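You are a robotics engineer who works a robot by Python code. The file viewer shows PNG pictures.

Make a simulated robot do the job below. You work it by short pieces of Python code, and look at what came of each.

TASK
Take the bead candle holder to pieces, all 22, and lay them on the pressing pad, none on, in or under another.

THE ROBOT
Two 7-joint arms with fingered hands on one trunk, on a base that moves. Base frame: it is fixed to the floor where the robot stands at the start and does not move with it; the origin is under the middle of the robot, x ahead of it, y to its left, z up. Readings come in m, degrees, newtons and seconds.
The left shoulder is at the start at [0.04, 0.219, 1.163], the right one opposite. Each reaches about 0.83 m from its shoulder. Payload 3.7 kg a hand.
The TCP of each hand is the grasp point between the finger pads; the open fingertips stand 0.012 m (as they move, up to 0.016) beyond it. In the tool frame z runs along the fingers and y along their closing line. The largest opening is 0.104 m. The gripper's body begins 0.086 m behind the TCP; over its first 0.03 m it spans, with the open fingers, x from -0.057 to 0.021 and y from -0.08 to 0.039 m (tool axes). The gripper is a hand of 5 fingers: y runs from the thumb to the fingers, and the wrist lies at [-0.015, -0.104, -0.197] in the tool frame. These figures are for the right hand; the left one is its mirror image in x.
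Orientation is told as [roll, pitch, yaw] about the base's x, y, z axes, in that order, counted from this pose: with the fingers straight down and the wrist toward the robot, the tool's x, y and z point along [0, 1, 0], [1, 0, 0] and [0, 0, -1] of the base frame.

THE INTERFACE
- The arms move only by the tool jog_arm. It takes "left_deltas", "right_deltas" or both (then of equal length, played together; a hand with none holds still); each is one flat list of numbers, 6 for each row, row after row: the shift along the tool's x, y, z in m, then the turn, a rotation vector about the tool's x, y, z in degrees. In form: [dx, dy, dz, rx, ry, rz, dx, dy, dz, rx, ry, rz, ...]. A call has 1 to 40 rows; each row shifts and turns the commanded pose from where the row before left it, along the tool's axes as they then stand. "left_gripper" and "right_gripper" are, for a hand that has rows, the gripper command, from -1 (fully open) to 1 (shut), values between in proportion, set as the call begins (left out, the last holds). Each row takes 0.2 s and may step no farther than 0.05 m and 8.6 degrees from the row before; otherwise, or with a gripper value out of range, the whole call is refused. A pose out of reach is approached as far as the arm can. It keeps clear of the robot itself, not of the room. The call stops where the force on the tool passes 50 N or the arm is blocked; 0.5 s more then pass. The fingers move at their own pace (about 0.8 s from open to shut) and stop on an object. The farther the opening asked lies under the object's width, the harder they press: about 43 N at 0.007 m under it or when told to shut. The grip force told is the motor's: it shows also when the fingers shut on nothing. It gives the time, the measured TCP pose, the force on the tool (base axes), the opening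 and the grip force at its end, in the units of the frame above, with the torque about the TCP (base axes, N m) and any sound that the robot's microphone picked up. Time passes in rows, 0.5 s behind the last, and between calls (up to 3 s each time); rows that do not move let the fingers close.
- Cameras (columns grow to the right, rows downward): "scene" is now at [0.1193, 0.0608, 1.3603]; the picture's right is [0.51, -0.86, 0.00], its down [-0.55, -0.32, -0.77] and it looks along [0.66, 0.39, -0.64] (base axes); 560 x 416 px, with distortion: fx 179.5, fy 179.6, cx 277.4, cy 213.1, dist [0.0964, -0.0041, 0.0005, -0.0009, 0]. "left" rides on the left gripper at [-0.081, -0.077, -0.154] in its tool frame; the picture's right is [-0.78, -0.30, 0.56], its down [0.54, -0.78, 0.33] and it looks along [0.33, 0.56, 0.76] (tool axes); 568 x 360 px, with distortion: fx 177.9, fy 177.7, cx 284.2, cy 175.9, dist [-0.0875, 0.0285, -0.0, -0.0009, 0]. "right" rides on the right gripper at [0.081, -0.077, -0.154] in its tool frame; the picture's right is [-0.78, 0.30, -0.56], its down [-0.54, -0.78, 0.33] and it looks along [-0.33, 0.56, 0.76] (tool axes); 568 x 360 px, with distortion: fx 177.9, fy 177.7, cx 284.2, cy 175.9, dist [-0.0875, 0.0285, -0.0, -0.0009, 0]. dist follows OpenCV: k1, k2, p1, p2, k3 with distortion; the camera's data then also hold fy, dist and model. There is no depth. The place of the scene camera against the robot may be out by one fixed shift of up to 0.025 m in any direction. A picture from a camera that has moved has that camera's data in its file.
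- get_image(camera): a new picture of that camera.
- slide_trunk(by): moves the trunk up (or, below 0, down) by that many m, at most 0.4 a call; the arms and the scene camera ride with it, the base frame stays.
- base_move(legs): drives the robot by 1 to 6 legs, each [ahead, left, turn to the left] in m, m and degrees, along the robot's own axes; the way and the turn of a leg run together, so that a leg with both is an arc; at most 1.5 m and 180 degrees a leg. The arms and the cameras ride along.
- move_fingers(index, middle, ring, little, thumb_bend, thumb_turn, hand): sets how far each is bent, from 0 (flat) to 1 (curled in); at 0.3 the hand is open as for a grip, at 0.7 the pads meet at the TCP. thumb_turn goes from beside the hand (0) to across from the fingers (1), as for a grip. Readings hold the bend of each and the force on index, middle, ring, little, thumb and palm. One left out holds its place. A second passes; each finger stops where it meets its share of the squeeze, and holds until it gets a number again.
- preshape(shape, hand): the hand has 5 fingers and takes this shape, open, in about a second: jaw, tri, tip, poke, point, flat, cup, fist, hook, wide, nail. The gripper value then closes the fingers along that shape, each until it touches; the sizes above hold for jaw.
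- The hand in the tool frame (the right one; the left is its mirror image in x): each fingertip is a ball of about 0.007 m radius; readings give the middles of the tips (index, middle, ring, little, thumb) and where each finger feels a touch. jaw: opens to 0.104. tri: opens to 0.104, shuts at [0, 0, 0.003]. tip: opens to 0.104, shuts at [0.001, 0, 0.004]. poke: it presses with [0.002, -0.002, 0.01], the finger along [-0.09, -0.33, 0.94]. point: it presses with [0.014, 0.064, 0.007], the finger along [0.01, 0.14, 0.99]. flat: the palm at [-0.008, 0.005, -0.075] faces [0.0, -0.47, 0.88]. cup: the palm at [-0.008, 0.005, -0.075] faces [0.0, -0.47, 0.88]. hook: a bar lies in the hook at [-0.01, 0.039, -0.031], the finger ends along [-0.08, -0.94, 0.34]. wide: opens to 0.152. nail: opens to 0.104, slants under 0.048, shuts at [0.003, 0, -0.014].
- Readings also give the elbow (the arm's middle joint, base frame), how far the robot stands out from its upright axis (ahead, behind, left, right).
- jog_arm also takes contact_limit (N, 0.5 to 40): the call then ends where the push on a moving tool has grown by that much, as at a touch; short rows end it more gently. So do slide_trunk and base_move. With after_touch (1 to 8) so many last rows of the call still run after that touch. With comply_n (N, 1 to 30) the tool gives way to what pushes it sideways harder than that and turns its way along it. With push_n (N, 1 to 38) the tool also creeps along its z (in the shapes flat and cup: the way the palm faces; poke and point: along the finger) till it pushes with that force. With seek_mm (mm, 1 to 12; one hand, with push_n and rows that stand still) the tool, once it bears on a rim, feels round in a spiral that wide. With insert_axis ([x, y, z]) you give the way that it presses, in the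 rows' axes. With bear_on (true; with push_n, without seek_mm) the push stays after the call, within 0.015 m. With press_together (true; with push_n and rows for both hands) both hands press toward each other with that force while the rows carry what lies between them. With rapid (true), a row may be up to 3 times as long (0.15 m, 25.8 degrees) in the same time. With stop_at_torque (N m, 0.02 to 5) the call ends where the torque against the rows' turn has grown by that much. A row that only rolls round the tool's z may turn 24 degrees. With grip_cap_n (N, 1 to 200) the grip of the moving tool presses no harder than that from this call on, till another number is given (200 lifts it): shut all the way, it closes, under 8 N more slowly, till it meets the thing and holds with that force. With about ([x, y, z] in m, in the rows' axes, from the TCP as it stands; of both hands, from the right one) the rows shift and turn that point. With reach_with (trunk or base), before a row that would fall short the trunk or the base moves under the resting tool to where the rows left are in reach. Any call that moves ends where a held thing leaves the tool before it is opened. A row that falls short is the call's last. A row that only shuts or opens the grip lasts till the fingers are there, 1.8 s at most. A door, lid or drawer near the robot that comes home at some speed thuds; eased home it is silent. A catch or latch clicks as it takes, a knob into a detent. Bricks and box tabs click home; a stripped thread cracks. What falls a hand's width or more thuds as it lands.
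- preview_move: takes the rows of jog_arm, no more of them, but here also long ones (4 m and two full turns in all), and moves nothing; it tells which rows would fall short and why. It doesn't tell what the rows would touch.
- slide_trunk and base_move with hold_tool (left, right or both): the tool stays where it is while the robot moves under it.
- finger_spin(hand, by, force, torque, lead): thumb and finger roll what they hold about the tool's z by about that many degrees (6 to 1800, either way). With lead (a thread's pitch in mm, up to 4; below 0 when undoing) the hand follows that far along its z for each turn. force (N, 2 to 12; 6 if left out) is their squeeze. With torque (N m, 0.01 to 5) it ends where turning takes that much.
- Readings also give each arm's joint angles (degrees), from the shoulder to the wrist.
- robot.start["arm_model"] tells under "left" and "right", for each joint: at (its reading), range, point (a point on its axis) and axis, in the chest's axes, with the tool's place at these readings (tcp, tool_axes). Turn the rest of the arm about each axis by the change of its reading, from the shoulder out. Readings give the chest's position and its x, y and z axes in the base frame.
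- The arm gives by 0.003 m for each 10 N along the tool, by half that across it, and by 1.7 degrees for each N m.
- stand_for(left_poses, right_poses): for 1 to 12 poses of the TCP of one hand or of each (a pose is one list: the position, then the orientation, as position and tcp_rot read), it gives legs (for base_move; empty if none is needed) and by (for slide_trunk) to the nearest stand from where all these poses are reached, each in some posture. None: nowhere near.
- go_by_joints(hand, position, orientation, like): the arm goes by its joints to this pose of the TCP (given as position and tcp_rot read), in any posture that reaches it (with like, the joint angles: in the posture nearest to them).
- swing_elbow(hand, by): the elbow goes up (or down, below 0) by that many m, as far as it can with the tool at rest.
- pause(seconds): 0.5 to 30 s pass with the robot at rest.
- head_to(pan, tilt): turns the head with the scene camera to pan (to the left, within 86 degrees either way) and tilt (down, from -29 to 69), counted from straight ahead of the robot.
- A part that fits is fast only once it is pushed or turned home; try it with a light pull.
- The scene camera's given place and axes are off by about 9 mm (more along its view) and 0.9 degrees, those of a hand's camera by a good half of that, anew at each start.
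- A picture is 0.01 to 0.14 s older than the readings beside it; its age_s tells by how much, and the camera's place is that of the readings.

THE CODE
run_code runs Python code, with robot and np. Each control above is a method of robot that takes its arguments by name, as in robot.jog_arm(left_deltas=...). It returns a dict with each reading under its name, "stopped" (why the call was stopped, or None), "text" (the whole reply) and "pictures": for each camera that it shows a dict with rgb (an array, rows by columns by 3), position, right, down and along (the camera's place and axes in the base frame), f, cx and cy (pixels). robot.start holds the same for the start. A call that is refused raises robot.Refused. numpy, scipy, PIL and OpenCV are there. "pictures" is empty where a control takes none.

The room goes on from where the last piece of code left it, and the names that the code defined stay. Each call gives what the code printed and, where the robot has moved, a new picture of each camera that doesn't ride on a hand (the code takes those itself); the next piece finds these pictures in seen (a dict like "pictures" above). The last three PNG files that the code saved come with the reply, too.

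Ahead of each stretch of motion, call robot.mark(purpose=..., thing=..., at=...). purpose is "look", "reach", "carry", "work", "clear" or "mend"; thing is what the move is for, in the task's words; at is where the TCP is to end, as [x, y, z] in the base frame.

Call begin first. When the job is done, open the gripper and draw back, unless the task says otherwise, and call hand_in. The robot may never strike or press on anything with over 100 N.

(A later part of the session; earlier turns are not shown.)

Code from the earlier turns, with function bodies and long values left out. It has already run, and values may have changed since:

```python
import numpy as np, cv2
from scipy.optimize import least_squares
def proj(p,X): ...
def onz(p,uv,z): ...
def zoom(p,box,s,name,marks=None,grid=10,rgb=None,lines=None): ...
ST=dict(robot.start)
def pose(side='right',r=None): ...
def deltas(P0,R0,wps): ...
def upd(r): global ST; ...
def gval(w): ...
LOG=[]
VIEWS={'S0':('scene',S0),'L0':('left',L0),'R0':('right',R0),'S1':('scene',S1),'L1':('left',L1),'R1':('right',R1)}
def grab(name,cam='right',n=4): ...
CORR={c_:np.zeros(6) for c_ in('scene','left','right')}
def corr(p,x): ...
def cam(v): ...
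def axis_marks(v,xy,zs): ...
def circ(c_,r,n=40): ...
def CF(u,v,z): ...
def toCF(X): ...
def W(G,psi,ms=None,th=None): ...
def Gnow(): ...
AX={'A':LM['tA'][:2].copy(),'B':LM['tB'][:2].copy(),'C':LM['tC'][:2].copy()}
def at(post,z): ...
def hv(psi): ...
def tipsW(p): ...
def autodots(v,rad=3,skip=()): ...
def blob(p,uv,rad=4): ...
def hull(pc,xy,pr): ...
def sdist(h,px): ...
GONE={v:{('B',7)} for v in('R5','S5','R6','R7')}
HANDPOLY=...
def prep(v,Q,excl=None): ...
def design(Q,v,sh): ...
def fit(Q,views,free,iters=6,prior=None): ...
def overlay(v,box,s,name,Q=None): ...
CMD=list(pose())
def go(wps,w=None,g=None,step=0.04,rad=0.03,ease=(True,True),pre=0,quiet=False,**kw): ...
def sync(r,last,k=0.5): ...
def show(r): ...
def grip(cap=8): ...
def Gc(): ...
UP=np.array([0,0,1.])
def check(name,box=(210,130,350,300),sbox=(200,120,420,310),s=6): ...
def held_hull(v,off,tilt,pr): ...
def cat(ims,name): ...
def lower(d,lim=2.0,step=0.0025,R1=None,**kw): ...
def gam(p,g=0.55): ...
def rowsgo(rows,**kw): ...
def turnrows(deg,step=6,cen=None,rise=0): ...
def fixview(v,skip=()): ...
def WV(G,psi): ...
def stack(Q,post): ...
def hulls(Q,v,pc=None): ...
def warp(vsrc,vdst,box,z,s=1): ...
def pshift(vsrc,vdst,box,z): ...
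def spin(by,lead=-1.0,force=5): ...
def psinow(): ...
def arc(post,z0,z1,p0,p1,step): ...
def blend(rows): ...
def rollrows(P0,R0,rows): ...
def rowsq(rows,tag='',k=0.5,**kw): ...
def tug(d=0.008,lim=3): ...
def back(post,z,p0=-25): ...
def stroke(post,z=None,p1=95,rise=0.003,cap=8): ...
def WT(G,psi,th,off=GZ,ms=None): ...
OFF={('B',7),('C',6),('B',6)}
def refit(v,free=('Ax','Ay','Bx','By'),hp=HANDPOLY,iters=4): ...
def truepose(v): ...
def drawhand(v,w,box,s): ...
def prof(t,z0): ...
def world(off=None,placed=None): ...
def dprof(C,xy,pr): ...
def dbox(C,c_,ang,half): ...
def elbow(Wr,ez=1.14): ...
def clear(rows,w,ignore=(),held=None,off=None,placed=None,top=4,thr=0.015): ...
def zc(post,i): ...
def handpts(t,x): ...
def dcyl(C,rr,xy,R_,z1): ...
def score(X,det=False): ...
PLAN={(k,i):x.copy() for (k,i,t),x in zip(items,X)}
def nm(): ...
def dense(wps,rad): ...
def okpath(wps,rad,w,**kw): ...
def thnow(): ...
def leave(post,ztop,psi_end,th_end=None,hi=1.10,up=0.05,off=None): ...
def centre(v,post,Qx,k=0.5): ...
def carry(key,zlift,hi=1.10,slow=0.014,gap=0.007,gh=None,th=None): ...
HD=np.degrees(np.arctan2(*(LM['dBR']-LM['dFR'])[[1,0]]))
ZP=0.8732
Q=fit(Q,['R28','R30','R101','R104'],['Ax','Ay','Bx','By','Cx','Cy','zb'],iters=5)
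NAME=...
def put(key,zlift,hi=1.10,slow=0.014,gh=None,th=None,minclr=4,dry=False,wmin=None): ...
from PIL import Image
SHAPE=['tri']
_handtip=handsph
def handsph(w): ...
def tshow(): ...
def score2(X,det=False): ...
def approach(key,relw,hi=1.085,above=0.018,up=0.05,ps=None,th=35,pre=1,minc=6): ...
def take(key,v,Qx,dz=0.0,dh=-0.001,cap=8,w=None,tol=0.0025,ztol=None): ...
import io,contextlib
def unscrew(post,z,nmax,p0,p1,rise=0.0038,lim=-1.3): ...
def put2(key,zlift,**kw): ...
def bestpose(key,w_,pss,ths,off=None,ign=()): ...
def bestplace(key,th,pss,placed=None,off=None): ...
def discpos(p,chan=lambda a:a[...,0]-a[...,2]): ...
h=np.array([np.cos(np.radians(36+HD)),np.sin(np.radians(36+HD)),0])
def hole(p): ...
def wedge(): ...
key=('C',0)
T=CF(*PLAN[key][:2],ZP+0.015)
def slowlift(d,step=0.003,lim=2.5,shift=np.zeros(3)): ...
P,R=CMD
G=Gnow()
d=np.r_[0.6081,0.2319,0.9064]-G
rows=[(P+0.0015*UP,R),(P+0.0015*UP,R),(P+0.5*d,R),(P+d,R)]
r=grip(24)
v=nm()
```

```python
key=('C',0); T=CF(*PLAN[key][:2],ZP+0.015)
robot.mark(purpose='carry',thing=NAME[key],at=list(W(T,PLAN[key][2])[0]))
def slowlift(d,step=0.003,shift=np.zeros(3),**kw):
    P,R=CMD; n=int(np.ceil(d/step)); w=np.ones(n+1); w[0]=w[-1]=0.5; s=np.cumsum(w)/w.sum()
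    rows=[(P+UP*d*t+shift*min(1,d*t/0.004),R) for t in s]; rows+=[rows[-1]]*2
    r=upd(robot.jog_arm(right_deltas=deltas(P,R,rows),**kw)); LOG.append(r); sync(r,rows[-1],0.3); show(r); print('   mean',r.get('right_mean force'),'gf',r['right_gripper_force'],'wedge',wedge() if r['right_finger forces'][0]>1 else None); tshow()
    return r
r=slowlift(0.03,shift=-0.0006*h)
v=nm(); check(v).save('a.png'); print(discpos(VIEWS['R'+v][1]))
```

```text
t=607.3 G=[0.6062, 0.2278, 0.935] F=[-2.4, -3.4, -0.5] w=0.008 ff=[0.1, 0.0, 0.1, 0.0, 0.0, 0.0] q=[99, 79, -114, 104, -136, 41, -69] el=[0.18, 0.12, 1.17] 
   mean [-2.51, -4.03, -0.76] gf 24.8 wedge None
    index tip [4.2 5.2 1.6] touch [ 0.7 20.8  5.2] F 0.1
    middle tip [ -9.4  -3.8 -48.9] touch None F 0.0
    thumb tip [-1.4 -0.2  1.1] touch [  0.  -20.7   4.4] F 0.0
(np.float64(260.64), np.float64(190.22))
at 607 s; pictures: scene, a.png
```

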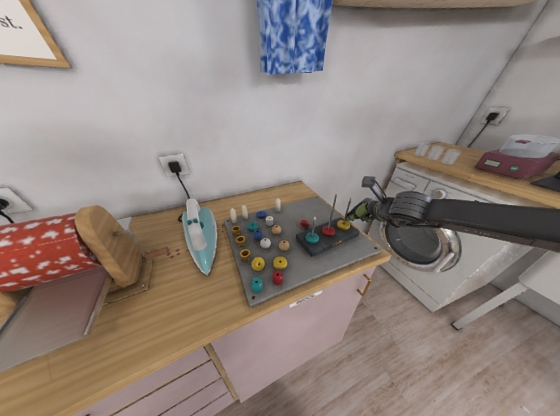

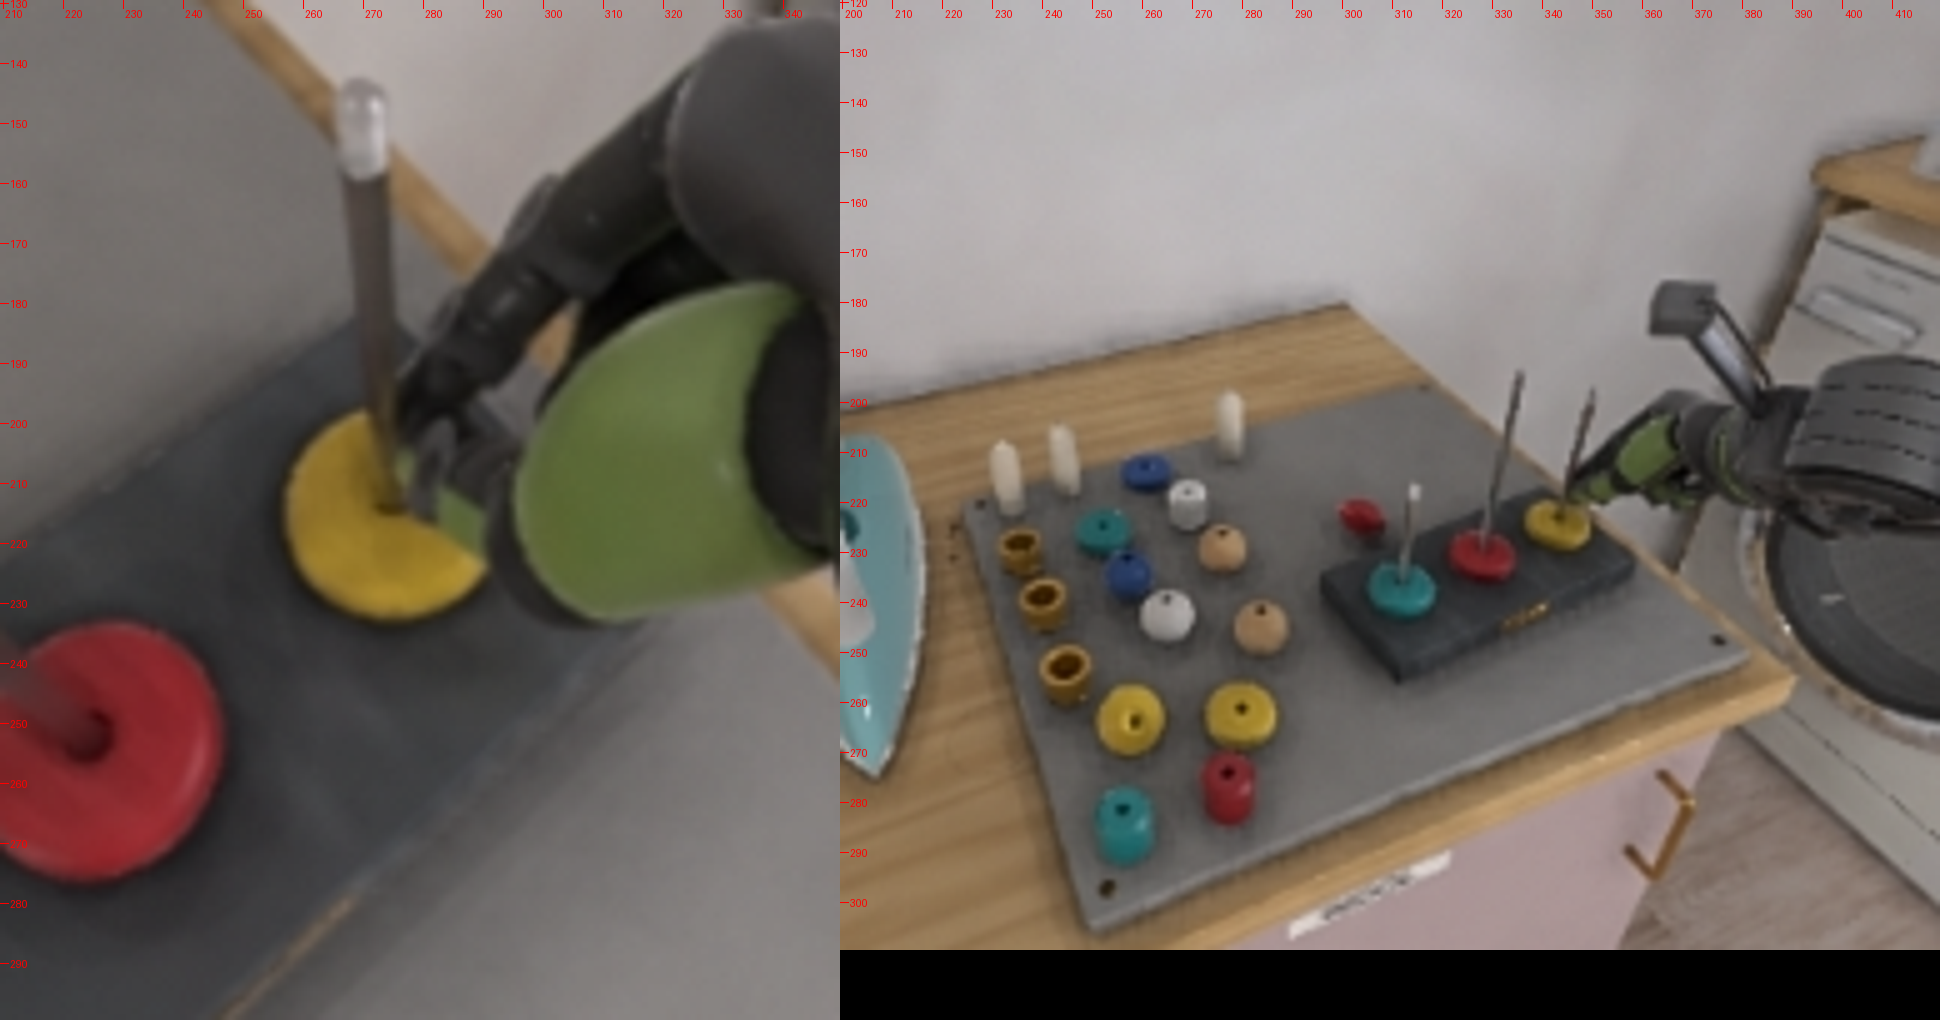

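```python
robot.mark(purpose='mend',thing=NAME[('C',0)],at=list(CMD[0]))
r=upd(robot.preshape(shape='nail',hand='right')); LOG.append(r); CMD[:]=list(pose()); show(r); print(r['right_fingertips'],r['right_bend'])
r=upd(robot.jog_arm(right_deltas=[0]*6,right_gripper=gval(0.048))); LOG.append(r); CMD[:]=list(pose()); show(r); print(r['right_fingertips'],r['right_bend'])
v=nm(); check(v).save('a.png')
a_=zoom(VIEWS['R'+v][1],(250,150,340,260),10,None); b_=zoom(VIEWS['S'+v][1],(335,195,385,240),22,None)
im=Image.new('RGB',(a_.width+b_.width,max(a_.height,b_.height))); im.paste(a_,(0,0)); im.paste(b_,(a_.width,0)); im.save('b.png')
```

```text
t=608.2 G=[0.6071, 0.232, 0.935] F=[0.1, -0.1, -0.6] w=0.0915 ff=[0.0, 0.0, 0.0, 0.0, 0.0, 0.0] q=[99, 79, -114, 105, -136, 41, -69] el=[0.18, 0.12, 1.16] 
[[-0.0001, 0.0533, 0.0037], [-0.0077, -0.004, -0.0478], [-0.0257, -0.0064, -0.0568], [-0.0358, -0.0076, -0.0622], [0.0, -0.0545, 0.0028]] [0.34, 0.94, 0.96, 0.97, 0.35, 0.98]
t=610.4 G=[0.6071, 0.2305, 0.9349] F=[-0.1, -0.1, -0.9] w=0.0477 ff=[0.1, 0.1, 0.1, 0.1, 0.1, 0.0] q=[99, 79, -114, 105, -136, 41, -69] el=[0.18, 0.12, 1.16] 
[[0.0008, 0.0306, -0.014], [-0.0091, -0.0038, -0.0467], [-0.0246, -0.0071, -0.0547], [-0.0365, -0.0078, -0.0627], [0.0004, -0.0322, -0.0141]] [0.6, 0.93, 0.95, 0.96, 0.38, 1.0]
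at 610 s; pictures: scene, a.png, b.png
```

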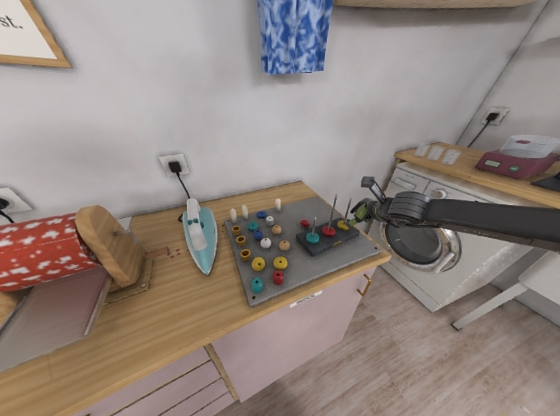

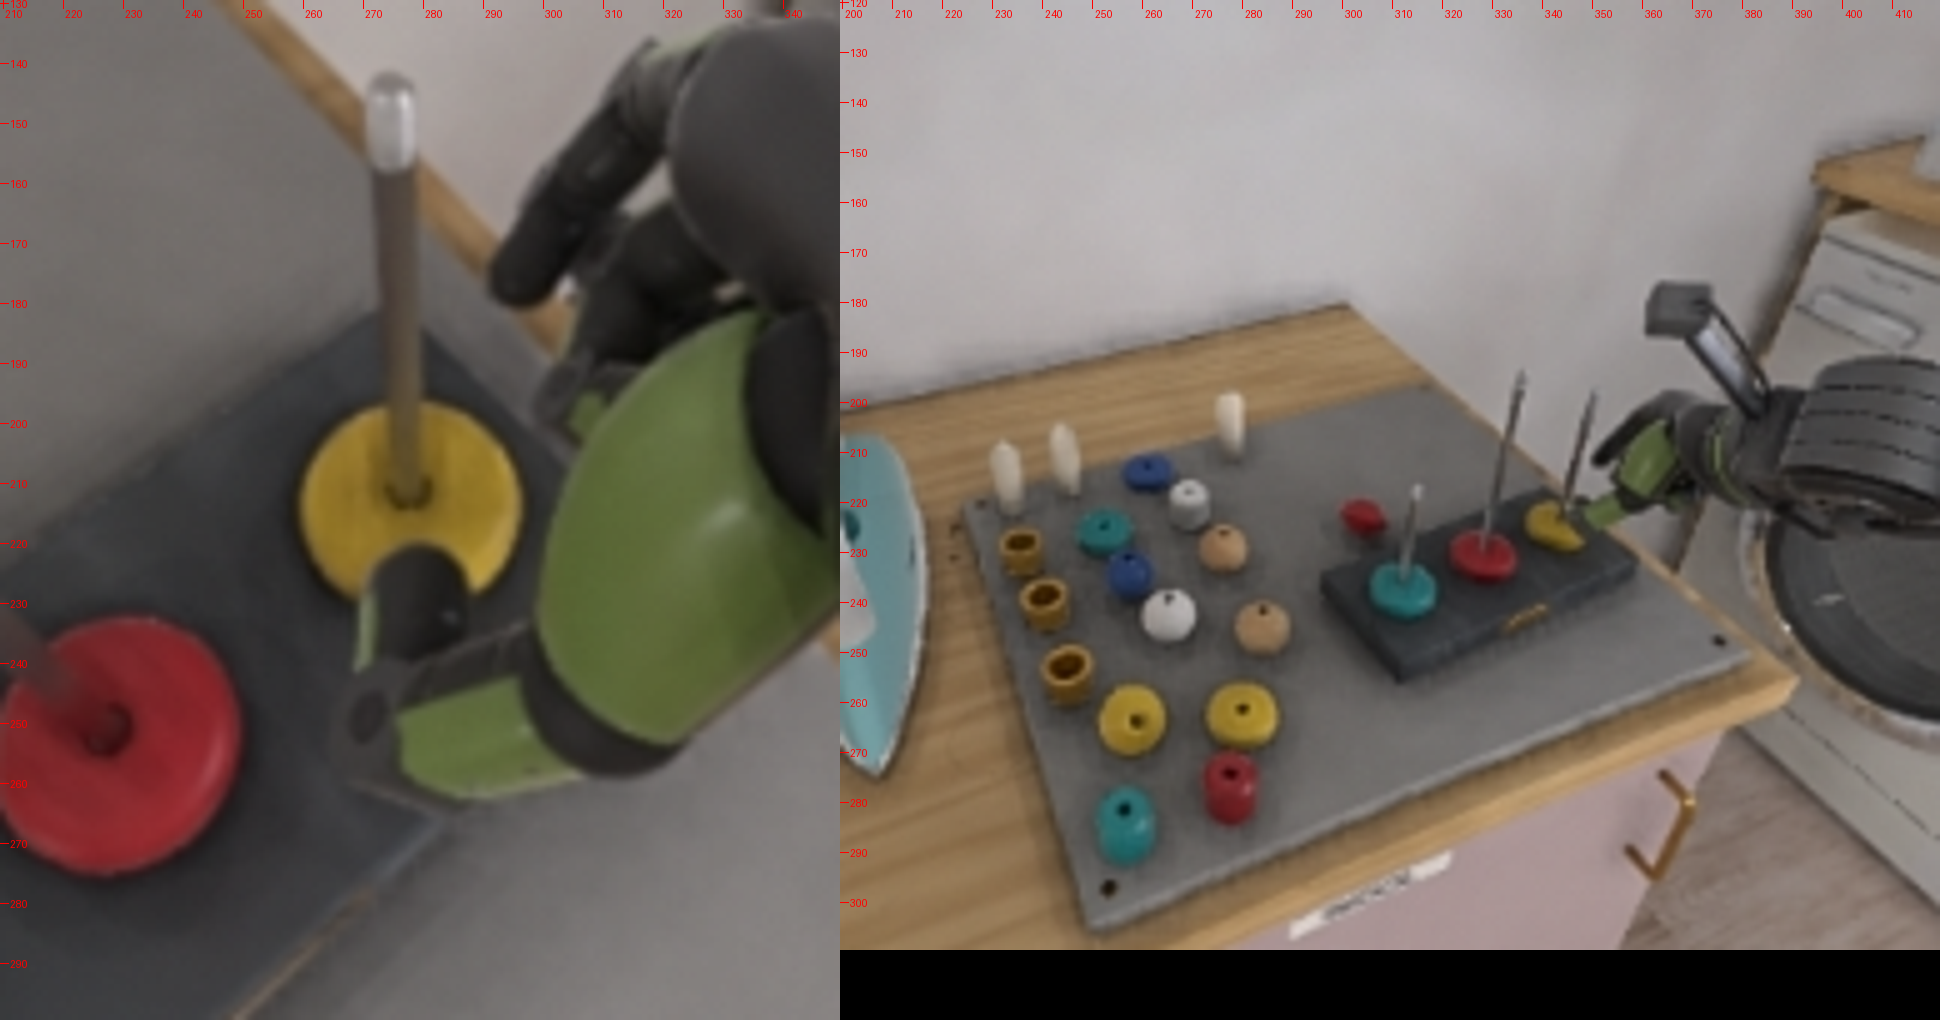

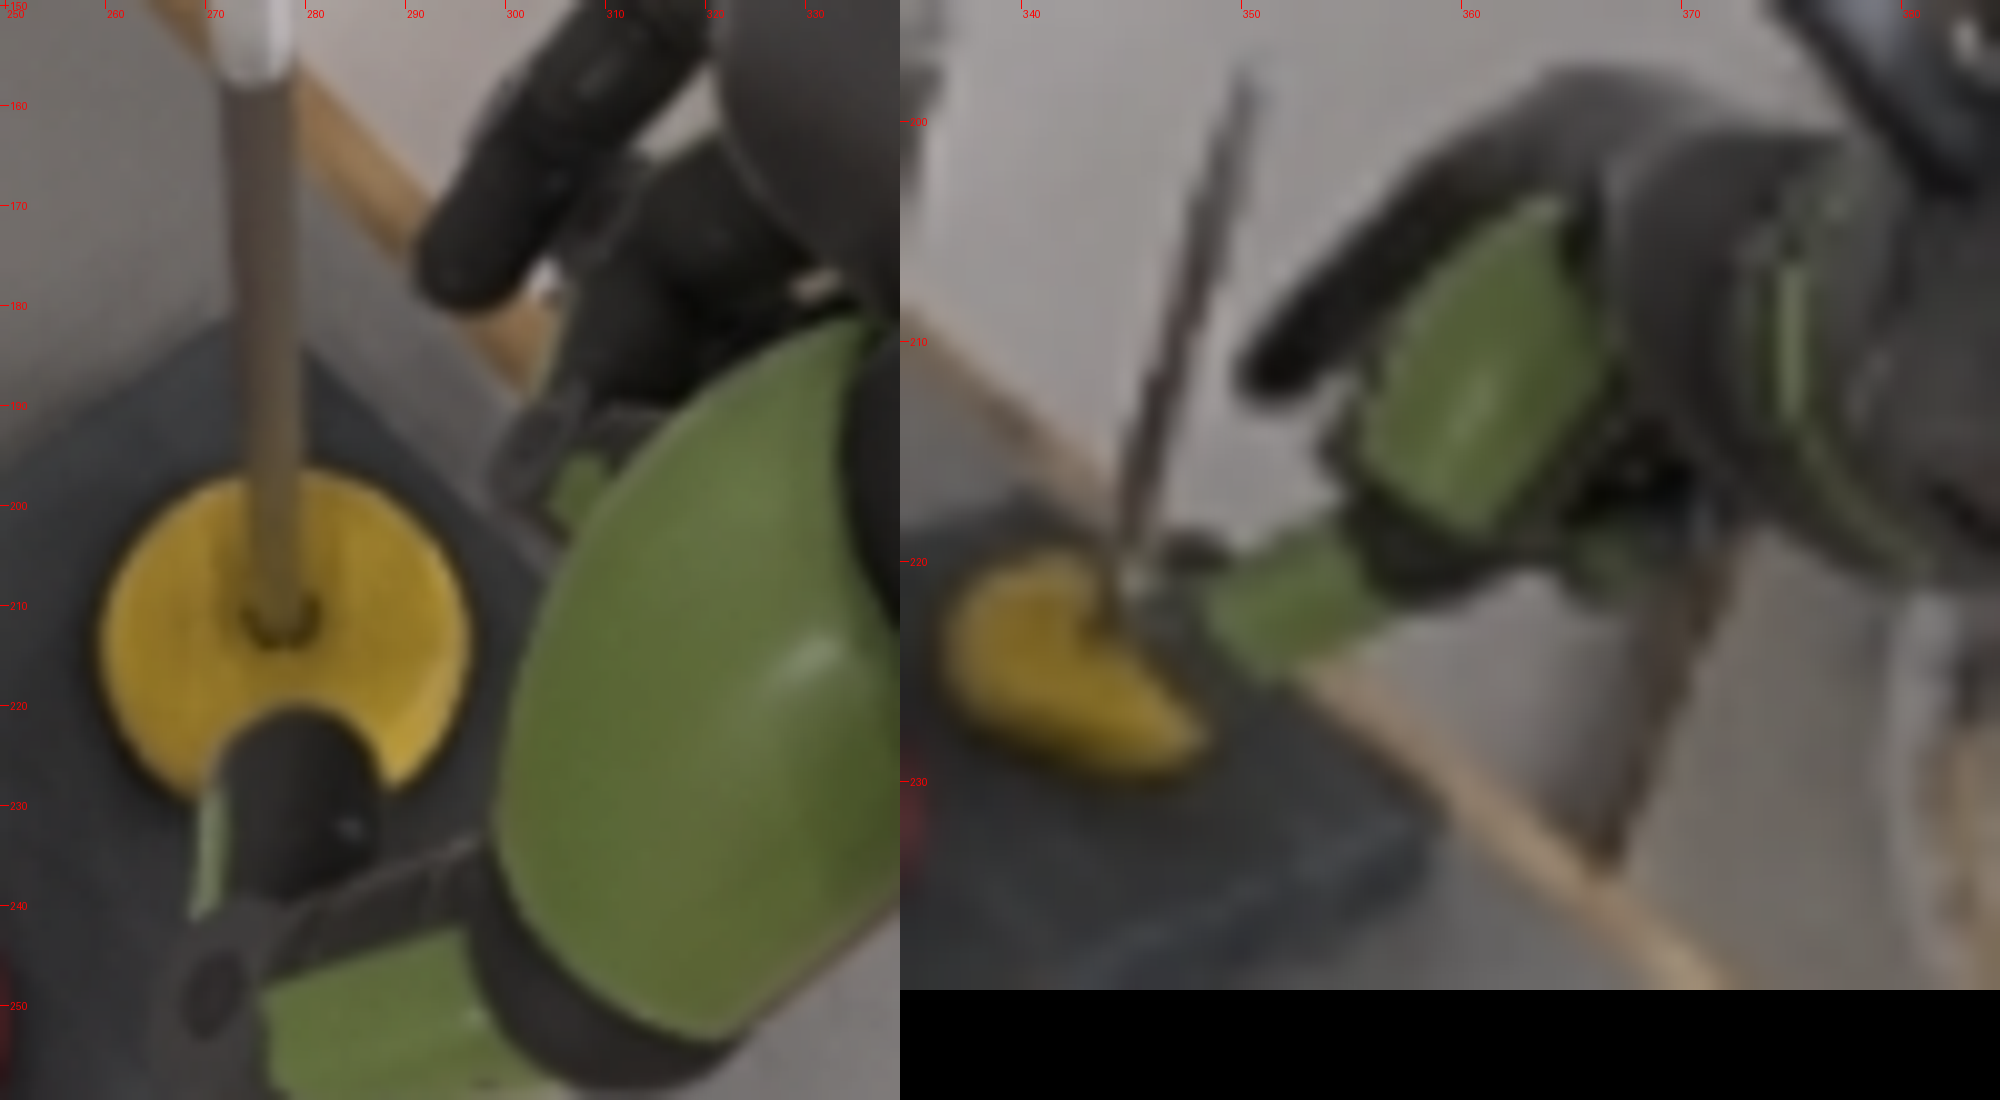

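```python
print(HANDPOLY)
grab('R'+v,n=4); grab('S'+v,'scene',n=4)
for n in ('R'+v,'S'+v): GONE[n]=set(OFF); print(fixview(n))
HP2=np.array([(268,222),(280,217),(290,222),(297,228),(299,190),(290,178),(315,130),(568,100),(568,360),(260,360),(262,245)])
prep('R'+v,Q,HP2)
with contextlib.redirect_stdout(io.StringIO()): Qx=fit(Q,['R'+v],[a_+b_ for a_ in 'ABC' for b_ in 'xy'],iters=6)
print({a_:((np.array([Qx[a_+'x'],Qx[a_+'y']])-AX[a_])*1000).round(1).tolist() for a_ in 'ABC'})
# scene camera: discs' centroids now and before
def cents(n):
    a=VIEWS[n][1]['rgb'].astype(float); fixview(n); pc=cam(n); out=[]
    for (x0,x1,y0,y1),ch in (((303,322,230,245),lambda a:a[...,1]-a[...,0]),((320,337,224,238),lambda a:a[...,0]-a[...,1])):
        m=np.clip((ch(a[y0:y1,x0:x1])-10)/40,0,1); yy,xx=np.mgrid[y0:y1,x0:x1]; out.append(onz(pc,np.array([(m*xx).sum(),(m*yy).sum()])/m.sum(),0.906)[:2])
    return np.array(out)
Sn=[n for n in VIEWS if n.startswith('S')]
for n in Sn[-12:]: print(n,((cents(n)-[AX['A'],AX['B']])*1000).round(1).tolist())
```

```text
[[279 180]
 [300 150]
 [325 128]
 [352 126]
 [450 185]
 [568 195]
 [568 360]
 [415 360]
 [385 285]
 [345 235]
 [305 257]
 [285 253]
 [266 248]
 [258 234]
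 [266 221]
 [289 219]
 [296 205]
 [295 190]
 [286 189]]
(['dFR', 'dBR'], array([ 0.1,  0.2, -0.4]))
(['dFR', 'dFL', 'dBL'], array([-0.1,  0.1, -0.2]))
{'A': [1.3, 1.4], 'B': [2.6, 1.6], 'C': [4.4, 1.1]}
(v, box, s, name, Q=None)
S162 [[-5.5, 2.3], [-4.6, 2.3]]
S164 [[-5.5, 2.0], [-4.5, 2.0]]
S165 [[-5.7, 2.2], [-5.0, 2.5]]
S166 [[-5.5, 2.3], [-5.0, 2.6]]
S167 [[-5.8, 2.0], [-4.9, 2.2]]
S168 [[-6.0, 2.2], [-5.3, 2.5]]
S169 [[-6.0, 2.1], [-5.3, 2.4]]
S170 [[-5.5, 2.1], [-4.9, 2.4]]
S171 [[-5.8, 2.1], [-5.1, 2.6]]
S172 [[-5.8, 2.1], [-5.3, 2.6]]
S173 [[-6.6, 2.9], [-3.2, 3.5]]
S174 [[-6.0, 2.7], [-3.4, 3.1]]
at 610 s; pictures: none, as the robot has not moved
```

```python
for k,d in (('A',(0,0.0001)),('B',(0.0017,0.0005)),('C',(0.0038,0.0007))):
    AX[k]=AX[k]+np.array(d); Q[k+'x'],Q[k+'y']=AX[k]
Q['zb']=0.8975
GN=np.array([0.0006,-0.0008,-0.014])
def WN(G,psi,th,ms=None): return WT(G,psi,th,off=GN,ms=ms)
_handtri=handsph
def handsph(w):
    if SHAPE[0]!='nail': return _handtri(w)
    n,C,r=_handtip(w); keep=[i for i,x in enumerate(n) if x not in('index','thumb')]
    n=[n[i] for i in keep]; C=list(C[keep]); r=list(r[keep]); a_=w/2
    for name,pts in (('index',[((.0005,a_+.0075,-.014),.007),((.002,a_+.019,-.028),.008),((.005,a_*.5+.036,-.048),.009),((.009,.028,-.080),.013)]),
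                     ('thumb',[((0,-a_-.0085,-.014),.008),((0,-a_-.028,-.021),.009),((.002,-a_*.4-.046,-.056),.012),((.003,-.04,-.088),.021)])):
        for (p0,r0),(p1,r1) in zip(pts[:-1],pts[1:]):
            for t in np.linspace(0,1,4): n.append(name); C.append(np.array(p0)*(1-t)+np.array(p1)*t); r.append(r0*(1-t)+r1*t)
    return n,np.array(C),np.array(r)
SHAPE[0]='nail'
from PIL import ImageDraw
pc=cam('R'+v); P,R=pose(); n_,C_,r_=handsph(0.0477); box=(240,110,400,290); sc=6
im=zoom(VIEWS['R'+v][1],box,sc,None); d=ImageDraw.Draw(im)
for nn,c_,rr in zip(n_,C_,r_):
    if nn in('cam','wrist','ring','little'): continue
    X_=P+R@c_; uv=proj(pc,X_); rad=178*rr/np.linalg.norm(X_-pc['position'])*sc; x,y=(uv[0]-box[0]+0.5)*sc,(uv[1]-box[1]+0.5)*sc
    d.ellipse([x-rad,y-rad,x+rad,y+rad],outline={'index':'red','thumb':'yellow','middle':'cyan','palm':'magenta'}[nn])
im.save('a.png')
for th in (18,21,24,28):
    for ps in (36,42):
        hh=np.array([np.cos(np.radians(ps+HD)),np.sin(np.radians(ps+HD)),0])
        print(th,ps,clear([WN(at('C',0.9055)-0.0015*hh,ps,th)],0.048,ignore=('base',),top=4,thr=0.02), 'palm', min(dprof((handsph(.048)[1]@WN(at('C',0.9055)-0.0015*hh,ps,th)[1].T+WN(at('C',0.9055)-0.0015*hh,ps,th)[0])[[i for i,x in enumerate(n_) if x=='palm']],AX['C'],np.array([[.0033,.9],[.0033,1.021]]))-r_[[i for i,x in enumerate(n_) if x=='palm']]).round(4))
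```

```text
18 36 [(0, 'rodC', 'palm'), (1, 'C0disc', 'middle'), (1, 'rodB', 'cam'), (11, 'B0disc', 'thumb')] palm 0.0006
18 42 [(0, 'rodC', 'palm'), (1, 'C0disc', 'middle'), (5, 'rodB', 'cam'), (17, 'B0disc', 'thumb')] palm 0.0006
21 36 [(1, 'C0disc', 'middle'), (4, 'rodC', 'palm'), (4, 'rodB', 'cam'), (12, 'B0disc', 'thumb')] palm 0.0045
21 42 [(1, 'C0disc', 'middle'), (4, 'rodC', 'palm'), (9, 'rodB', 'cam'), (17, 'B0disc', 'thumb')] palm 0.0045
24 36 [(0, 'C0disc', 'middle'), (6, 'rodC', 'middle'), (9, 'rodB', 'cam'), (12, 'B0disc', 'thumb')] palm 0.0084
24 42 [(0, 'C0disc', 'middle'), (6, 'rodC', 'middle'), (15, 'rodB', 'cam'), (17, 'B0disc', 'thumb')] palm 0.0084
28 36 [(-1, 'C0disc', 'middle'), (7, 'rodC', 'middle'), (12, 'B0disc', 'thumb'), (17, 'rodB', 'cam')] palm 0.0134
28 42 [(-1, 'C0disc', 'middle'), (7, 'rodC', 'middle'), (17, 'B0disc', 'thumb')] palm 0.0134
at 610 s; pictures: a.png
```

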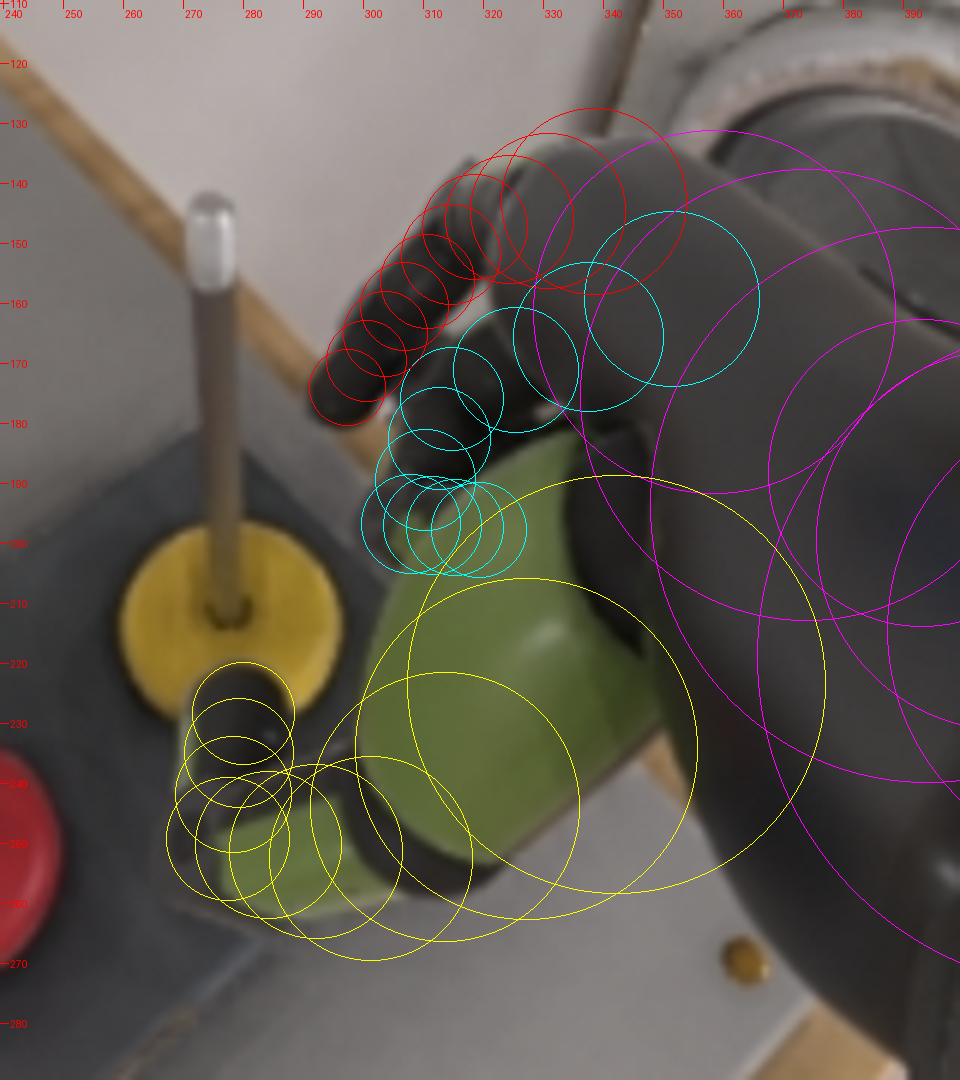

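```python
def hv_(ps): return np.array([np.cos(np.radians(ps+HD)),np.sin(np.radians(ps+HD)),0])
def GNnow(): P,R=pose(); return P+R@GN
def tall():
    t=ST['right_touch']; f=np.array(ST['right_fingertips']); R=pose()[1]
    print('    GN',GNnow().round(4),'forces',ST['right_finger forces'],'gf',ST['right_gripper_force'])
    for j,n_ in enumerate(('index','middle','ring','little','thumb')):
        if t[j] is not None and ST['right_finger forces'][j]>0.25:
            d=np.array(t[j])-f[j]; dw=R@d; print('   ',n_,'tip',(f[j]*1000).round(1),'touch',(np.array(t[j])*1000).round(1),'offset fwd,y,up',np.round([dw@hv_(psinow())*1000,d[1]*1000,dw[2]*1000],1))
psN,thN=43,26; T=at('C',0.9105)-0.0017*hv_(psN)
G0=CMD[0]+CMD[1]@GN
wps=[WN(np.r_[T[:2],0.928],psN,thN),WN(T,psN,thN)]
print(G0); okpath(wps,[0.008],0.048,ignore=('base',),thr=0.012)
pv=robot.preview_move(right_deltas=deltas(CMD[0],CMD[1],wps)); assert 'every row is in reach' in pv['text']
robot.mark(purpose='mend',thing=NAME[('C',0)],at=list(WN(T-0.005*UP,psN,thN)[0]))
r=go([wps[0],WN(np.r_[T[:2],0.918],psN,thN)],rad=[0.006],step=0.015); assert not r['stopped']; print(GNnow(),T)
v=nm(); check(v).save('a.png')
```

```text
[0.60094867 0.22453603 0.9493371 ]
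   clear [(3, 'C0disc', 'thumb'), (6, 'rodC', 'middle')]
rows 3 err mm [-2.1  0.6  0.9] deg [0.5 0.1 0.1] t=611.4 G=[0.6131, 0.2371, 0.9034] F=[0.7, -0.9, 0.0] w=0.0477 ff=[0.0, 0.1, 0.1, 0.1, 0.0, 0.0] q=[98, 73, -116, 98, -129, 40, -82] el=[0.21, 0.13, 1.17] 
[0.60932725 0.23201294 0.91892193] [0.61136884 0.2315544  0.9105    ]
at 611 s; pictures: scene, a.png
```

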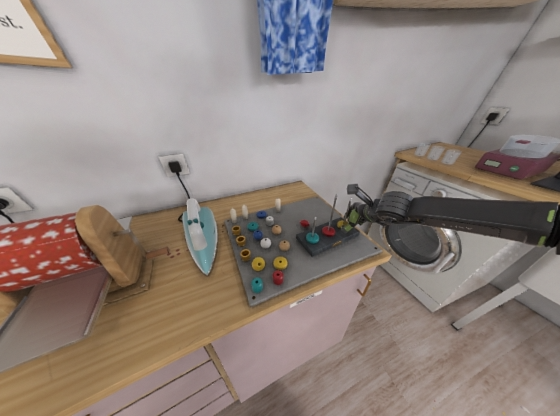

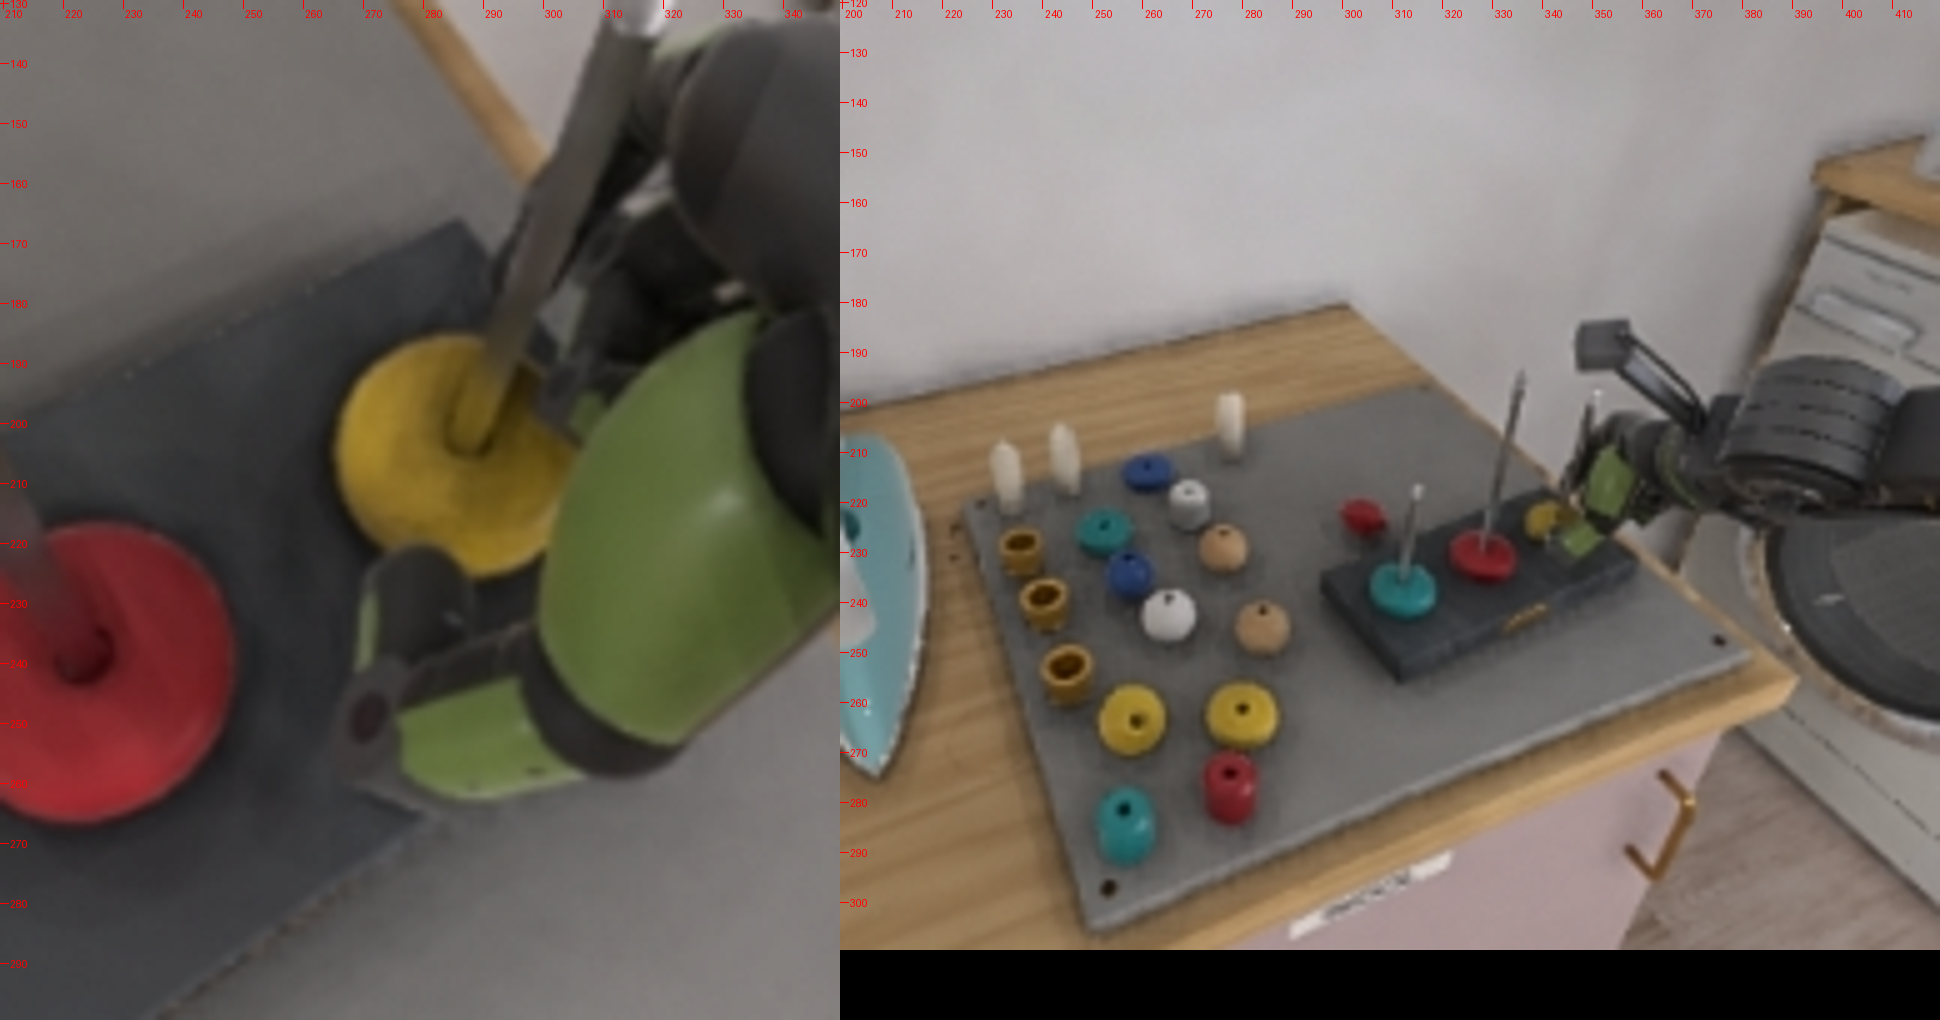

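```python
def discfit(vn,chan,ztop_rel,off,excl=None,draw=None):
    """centre of a disc from its outline, relative to a tool point; ztop_rel: height of its mid-plane over that point"""
    p=VIEWS[vn][1]; pc=corr(p,CORR['right']); P,R=p['tcp']; G=P+R@off; z=G[2]+ztop_rel
    m=chan(p['rgb'].astype(float)); from scipy.ndimage import map_coordinates
    c_=G.copy(); c_[2]=z; x=R[:,0].copy(); x[2]=0; x/=np.linalg.norm(x); y=np.array([x[1],-x[0],0])
    for it in range(3):
        pts=[]
        for a_ in np.radians(np.r_[-62:63:4]):
            d=np.cos(a_)*x+np.sin(a_)*y; rs=np.linspace(0.016,0.030,57); uv=proj(pc,c_+rs[:,None]*d)
            pr=map_coordinates(m,[uv[:,1],uv[:,0]],order=1); hi,lo=np.median(pr[:8]),np.median(pr[-8:])
            if hi-lo<25: continue
            t=np.clip((pr-lo)/(hi-lo),0,1); pts.append((c_+(rs[0]+t.sum()*(rs[1]-rs[0]))*d)[:2])
        pts=np.array(pts); s=least_squares(lambda q:np.linalg.norm(pts-q,axis=1)-0.0229,c_[:2],loss='soft_l1',f_scale=0.0003); c_[:2]=s.x
    e=c_-G; return np.round([e@x*1000,e@y*1000,np.std(s.fun)*1000,len(pts)],1),c_
YEL=lambda a:a[...,0]-a[...,2]
TIPM=np.array([0.0003,-0.0008,0.0037])
for n in ('R159','R161','R162'): print(n,discfit(n,YEL,-0.0024,TIPM)[0])
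print(discfit('R'+v,YEL,0.9036-GNnow()[2],GN))
pc=corr(VIEWS['R'+v][1],CORR['right']); Xh=onz(pc,np.array([287.5,201.6]),0.9097); e=Xh-GNnow(); print('hole',e@hv_(psN)*1000,e@CMD[1][:,1]*1000)
p=VIEWS['R161'][1]; pc=corr(p,CORR['right']); P,R=p['tcp']; G=P+R@TIPM; e=onz(pc,np.array([280.3,202.2]),G[2]+0.0037)-G; print('hole cal',e@hv_(36)*1000,e@R[:,1]*1000)
```

```text
R159 [-2.9  2.5  0.3 32. ]
R161 [-1.   0.1  0.1 32. ]
R162 [ 0.2  1.6  0.3 32. ]
(array([ 1. ,  3. ,  0.1, 32. ]), array([0.61227566, 0.23074759, 0.9036    ]))
hole 1.769063702758385 3.1714902321310734
hole cal -0.5131592755471447 -0.9086566941393664
at 611 s; pictures: none, as the robot has not moved
```

```python
print(GN, GNnow(), psinow(), thnow())
print({k:v for k,v in ST.items() if k not in ('pictures',)} if isinstance(ST,dict) else ST)
```

```text
[ 0.0006 -0.0008 -0.014 ] [0.60932725 0.23201294 0.91892193] 42.92936139779579 26.149779057030283
{'stopped': None, 'text': 'clock: 0.0\nleft_position: [0.2702, 0.3692, 1.3005]\nleft_tcp_rot: [-0.1, 0.0, 0.1]\nleft_force: [0.3, 0.9, -0.5]\nleft_torque: [-0.01, 0.0, -0.01]\nleft_width: 0.1036\nleft_gripper_force: 0.0\nleft_shape: jaw\nleft_bend: [0.3, 0.3, 0.3, 0.3, 0.3, 0.97]\nleft_finger forces: [0.0, 0.0, 0.0, 0.0, 0.1, 0.0]\nleft_fingertips: [[-0.0064, 0.0578, 0.0035], [0.0107, 0.0591, 0.0049], [0.0275, 0.0592, 0.0002], [0.0427, 0.0566, -0.0186], [-0.0011, -0.0585, 0.0023]]\nleft_joint angles: [34.3, 122.4, 16.9, 107.4, 124.7, -91.8, 23.7]\nleft_elbow: [-0.0445, 0.4829, 1.3196]\nright_position: [0.4225, 0.0523, 1.3022]\nright_tcp_rot: [0.0, 0.0, 0.1]\nright_force: [-0.5, -0.2, 0.6]\nright_torque: [-0.01, 0.02, 0.05]\nright_width: 0.1037\nright_gripper_force: 0.0\nright_shape: jaw\nright_bend: [0.3, 0.3, 0.3, 0.3, 0.3, 0.97]\nright_finger forces: [0.0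, 0.1, 0.0, 0.1, 0.0, 0.0]\nright_fingertips: [[0.0071, 0.0581, 0.0026], [-0.0103, 0.0594, 0.0044], [-0.0283, 0.0592, -0.0003], [-0.0432, 0.0566, -0.0188], [-0.0005, -0.0593, 0.0016]]\nright_joint angles: [132.9, 5.5, -78.7, 76.0, -87.0, 102.8, -108.5]\nright_elbow: [0.2684, -0.2295, 1.383]\ntrunk travel left (down, up): [-0.4, 0.071]\nrobot x, y, heading: [0.0018, -0.0038, -0.0]\nstands out: [0.499, 0.344, 0.563, 0.294]\nchest position: [-0.0001, 0.0025, 1.1626]\nchest axes: [[1.0, 0.0, -0.0005], [0.0, 1.0, -0.002], [0.0005, 0.002, 1.0]]\nhead pan, tilt: [30.5, 39.5]', 'clock': 611.4, 'left_position': [0.3258, 1.0166, 1.3017], 'left_tcp_rot': [-0.1, 0.1, 0.2], 'left_force': [0.0, -0.3, -0.4], 'left_torque': [0.03, 0.03, 0.0], 'left_width': 0.1036, 'left_gripper_force': 0.0, 'left_shape': 'jaw', 'left_bend': [0.3, 0.3, 0.3, 0.3, 0.3, 0.97], 'left_finger forces': [0.0, 0.0, 0.0, 0.0, 0.0, 0.1], 'left_fingertips': [[-0.0064, 0.0578, 0.0035], [0.0107, 0.0591, 0.0049], [0.0275, 0.0592, 0.0002], [0.0427, 0.0566, -0.0186], [-0.0011, -0.0585, 0.0023]], 'left_joint angles': [34.2, 122.1, 17.1, 107.1, 124.5, -92.1, 23.6], 'left_elbow': [0.0154, 1.1303, 1.317], 'right_position': [0.6136, 0.2358, 0.9061], 'right_tcp_rot': [26.3, 0.4, -41.3], 'right_force': [0.7, -0.9, 0.0], 'right_torque': [-0.01, -0.01, 0.01], 'right_width': 0.0477, 'right_gripper_force': 0.0, 'right_shape': 'nail', 'right_bend': [0.6, 0.93, 0.95, 0.96, 0.38, 1.0], 'right_finger forces': [0.0, 0.1, 0.1, 0.1, 0.0, 0.0], 'right_fingertips': [[0.0008, 0.0306, -0.014], [-0.0091, -0.0038, -0.0467], [-0.0246, -0.0071, -0.0547], [-0.0365, -0.0078, -0.0627], [0.0004, -0.0322, -0.0141]], 'right_joint angles': [98.0, 73.2, -115.7, 98.5, -128.9, 40.5, -81.9], 'right_elbow': [0.2086, 0.127, 1.1687], 'trunk travel left (down,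 up)': [-0.399, 0.072], 'robot x, y, heading': [0.0607, 0.6436, -0.1], 'stands out': [0.6, 0.345, 0.561, 0.585], 'chest position': [0.06, 0.6464, 1.1615], 'chest axes': [[1.0, 0.0032, -0.0002], [-0.0032, 1.0, 0.0003], [0.0002, -0.0003, 1.0]], 'head pan, tilt': [-18.1, 38.0], 'arm_model': {'left': {'at': [34.31, 122.39, 16.88, 107.38, 124.75, -91.77, 23.67], 'range': [[-66.0, 170.0], [-23.0, 147.0], [-147.0, 147.0], [2.0, 144.0], [-164.0, 164.0], [-115.0, 115.0], [-172.0, 172.0]], 'point': [[0.0394, 0.1483, 0.0009], [0.0394, 0.2169, 0.001], [0.0106, 0.2971, 0.0433], [-0.0434, 0.4813, 0.1567], [0.0214, 0.4588, 0.2235], [0.1633, 0.3788, 0.3381], [0.1964, 0.3789, 0.2942]], 'axis': [[0.0, -1.0, -0.002], [0.8257, -0.0011, 0.5641], [0.3022, -0.8435, -0.444], [0.6956, 0.5136, -0.5023], [-0.7123, 0.4018, -0.5755], [-0.3194, -0.9157, -0.244], [-0.6027, -0.0024, 0.798]], 'slides': [False, False, False, False, False, False, False], 'tcp': [0.2679, 0.3644, 0.141], 'tool_axes': [[-0.001, 1.0, 0.0022], [1.0, 0.001, 0.0011], [0.0011, 0.0022, -1.0]]}, 'right': {'at': [132.89, 5.46, -78.72, 76.02, -87.01, 102.82, -108.49], 'range': [[-66.0, 170.0], [-23.0, 147.0], [-147.0, 147.0], [2.0, 144.0], [-164.0, 164.0], [-115.0, 115.0], [-172.0, 172.0]], 'point': [[0.0394, -0.1529, 0.0003], [0.0394, -0.2214, 0.0002], [0.1088, -0.2306, 0.0647], [0.2693, -0.2325, 0.2193], [0.2944, -0.1525, 0.2658], [0.3169, 0.0314, 0.3387], [0.35, 0.0315, 0.2948]], 'axis': [[0.0, -1.0, -0.002], [0.681, 0.0014, -0.7323], [0.7289, -0.0964, 0.6777], [-0.6815, -0.1961, 0.7051], [0.1131, 0.9236, 0.3662], [-0.7576, 0.3187, -0.5697], [0.6018, 0.0028, -0.7987]], 'slides': [False, False, False, False, False, False, False], 'tcp': [0.4213, 0.047, 0.1415], 'tool_axes': [[-0.0005, 1.0, 0.0032], [1.0, 0.0005, -0.0001], [-0.0001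, 0.0032, -1.0]]}}, "right joints allow a turn about the tool's z of": [140.0, -30.0], 'left_mean force': [0.0, 0.06, 0.06], 'right_mean force': [-0.14, -0.04, 0.01], 'right_touch': [[0.0007, 0.0208, 0.0052], None, None, None, [0.0, -0.0207, 0.0044]], 'stopped in row 7 (right hand)': "the force on the tool changed by as much as was asked; the commanded pose now lies on the row's line, as far along as the tool got", 'stopped in row 2 (right hand)': "the force on the tool changed by as much as was asked; the commanded pose now lies on the row's line, as far along as the tool got", 'stopped in row 8 (right hand)': "the force on the tool changed by as much as was asked; the commanded pose now lies on the row's line, as far along as the tool got", 'stopped in row 10 (right hand)': "the force on the tool changed by as much as was asked; the commanded pose now lies on the row's line, as far along as the tool got", 'fingers rolled': -380.0, 'strokes': 6, 'stopped in row 3 (right hand)': "the force on the tool changed by as much as was asked; the commanded pose now lies on the row's line, as far along as the tool got", 'stopped in row 6 (right hand)': "the force on the tool changed by as much as was asked; the commanded pose now lies on the row's line, as far along as the tool got", 'stopped in row 5 (right hand)': "the force on the tool changed by as much as was asked; the commanded pose now lies on the row's line, as far along as the tool got", 'stopped in row 4 (right hand)': "the force on the tool changed by as much as was asked; the commanded pose now lies on the row's line, as far along as the tool got", 'heard': 'thud', 'stopped in row 17 (right hand)': 'the held thing left the tool; the commanded pose is now the measured one'}
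at 611 s; pictures: none, as the robot has not moved
```

```python
check(nm()).save('a.png')
```

```text
at 611 s; pictures: a.png
```

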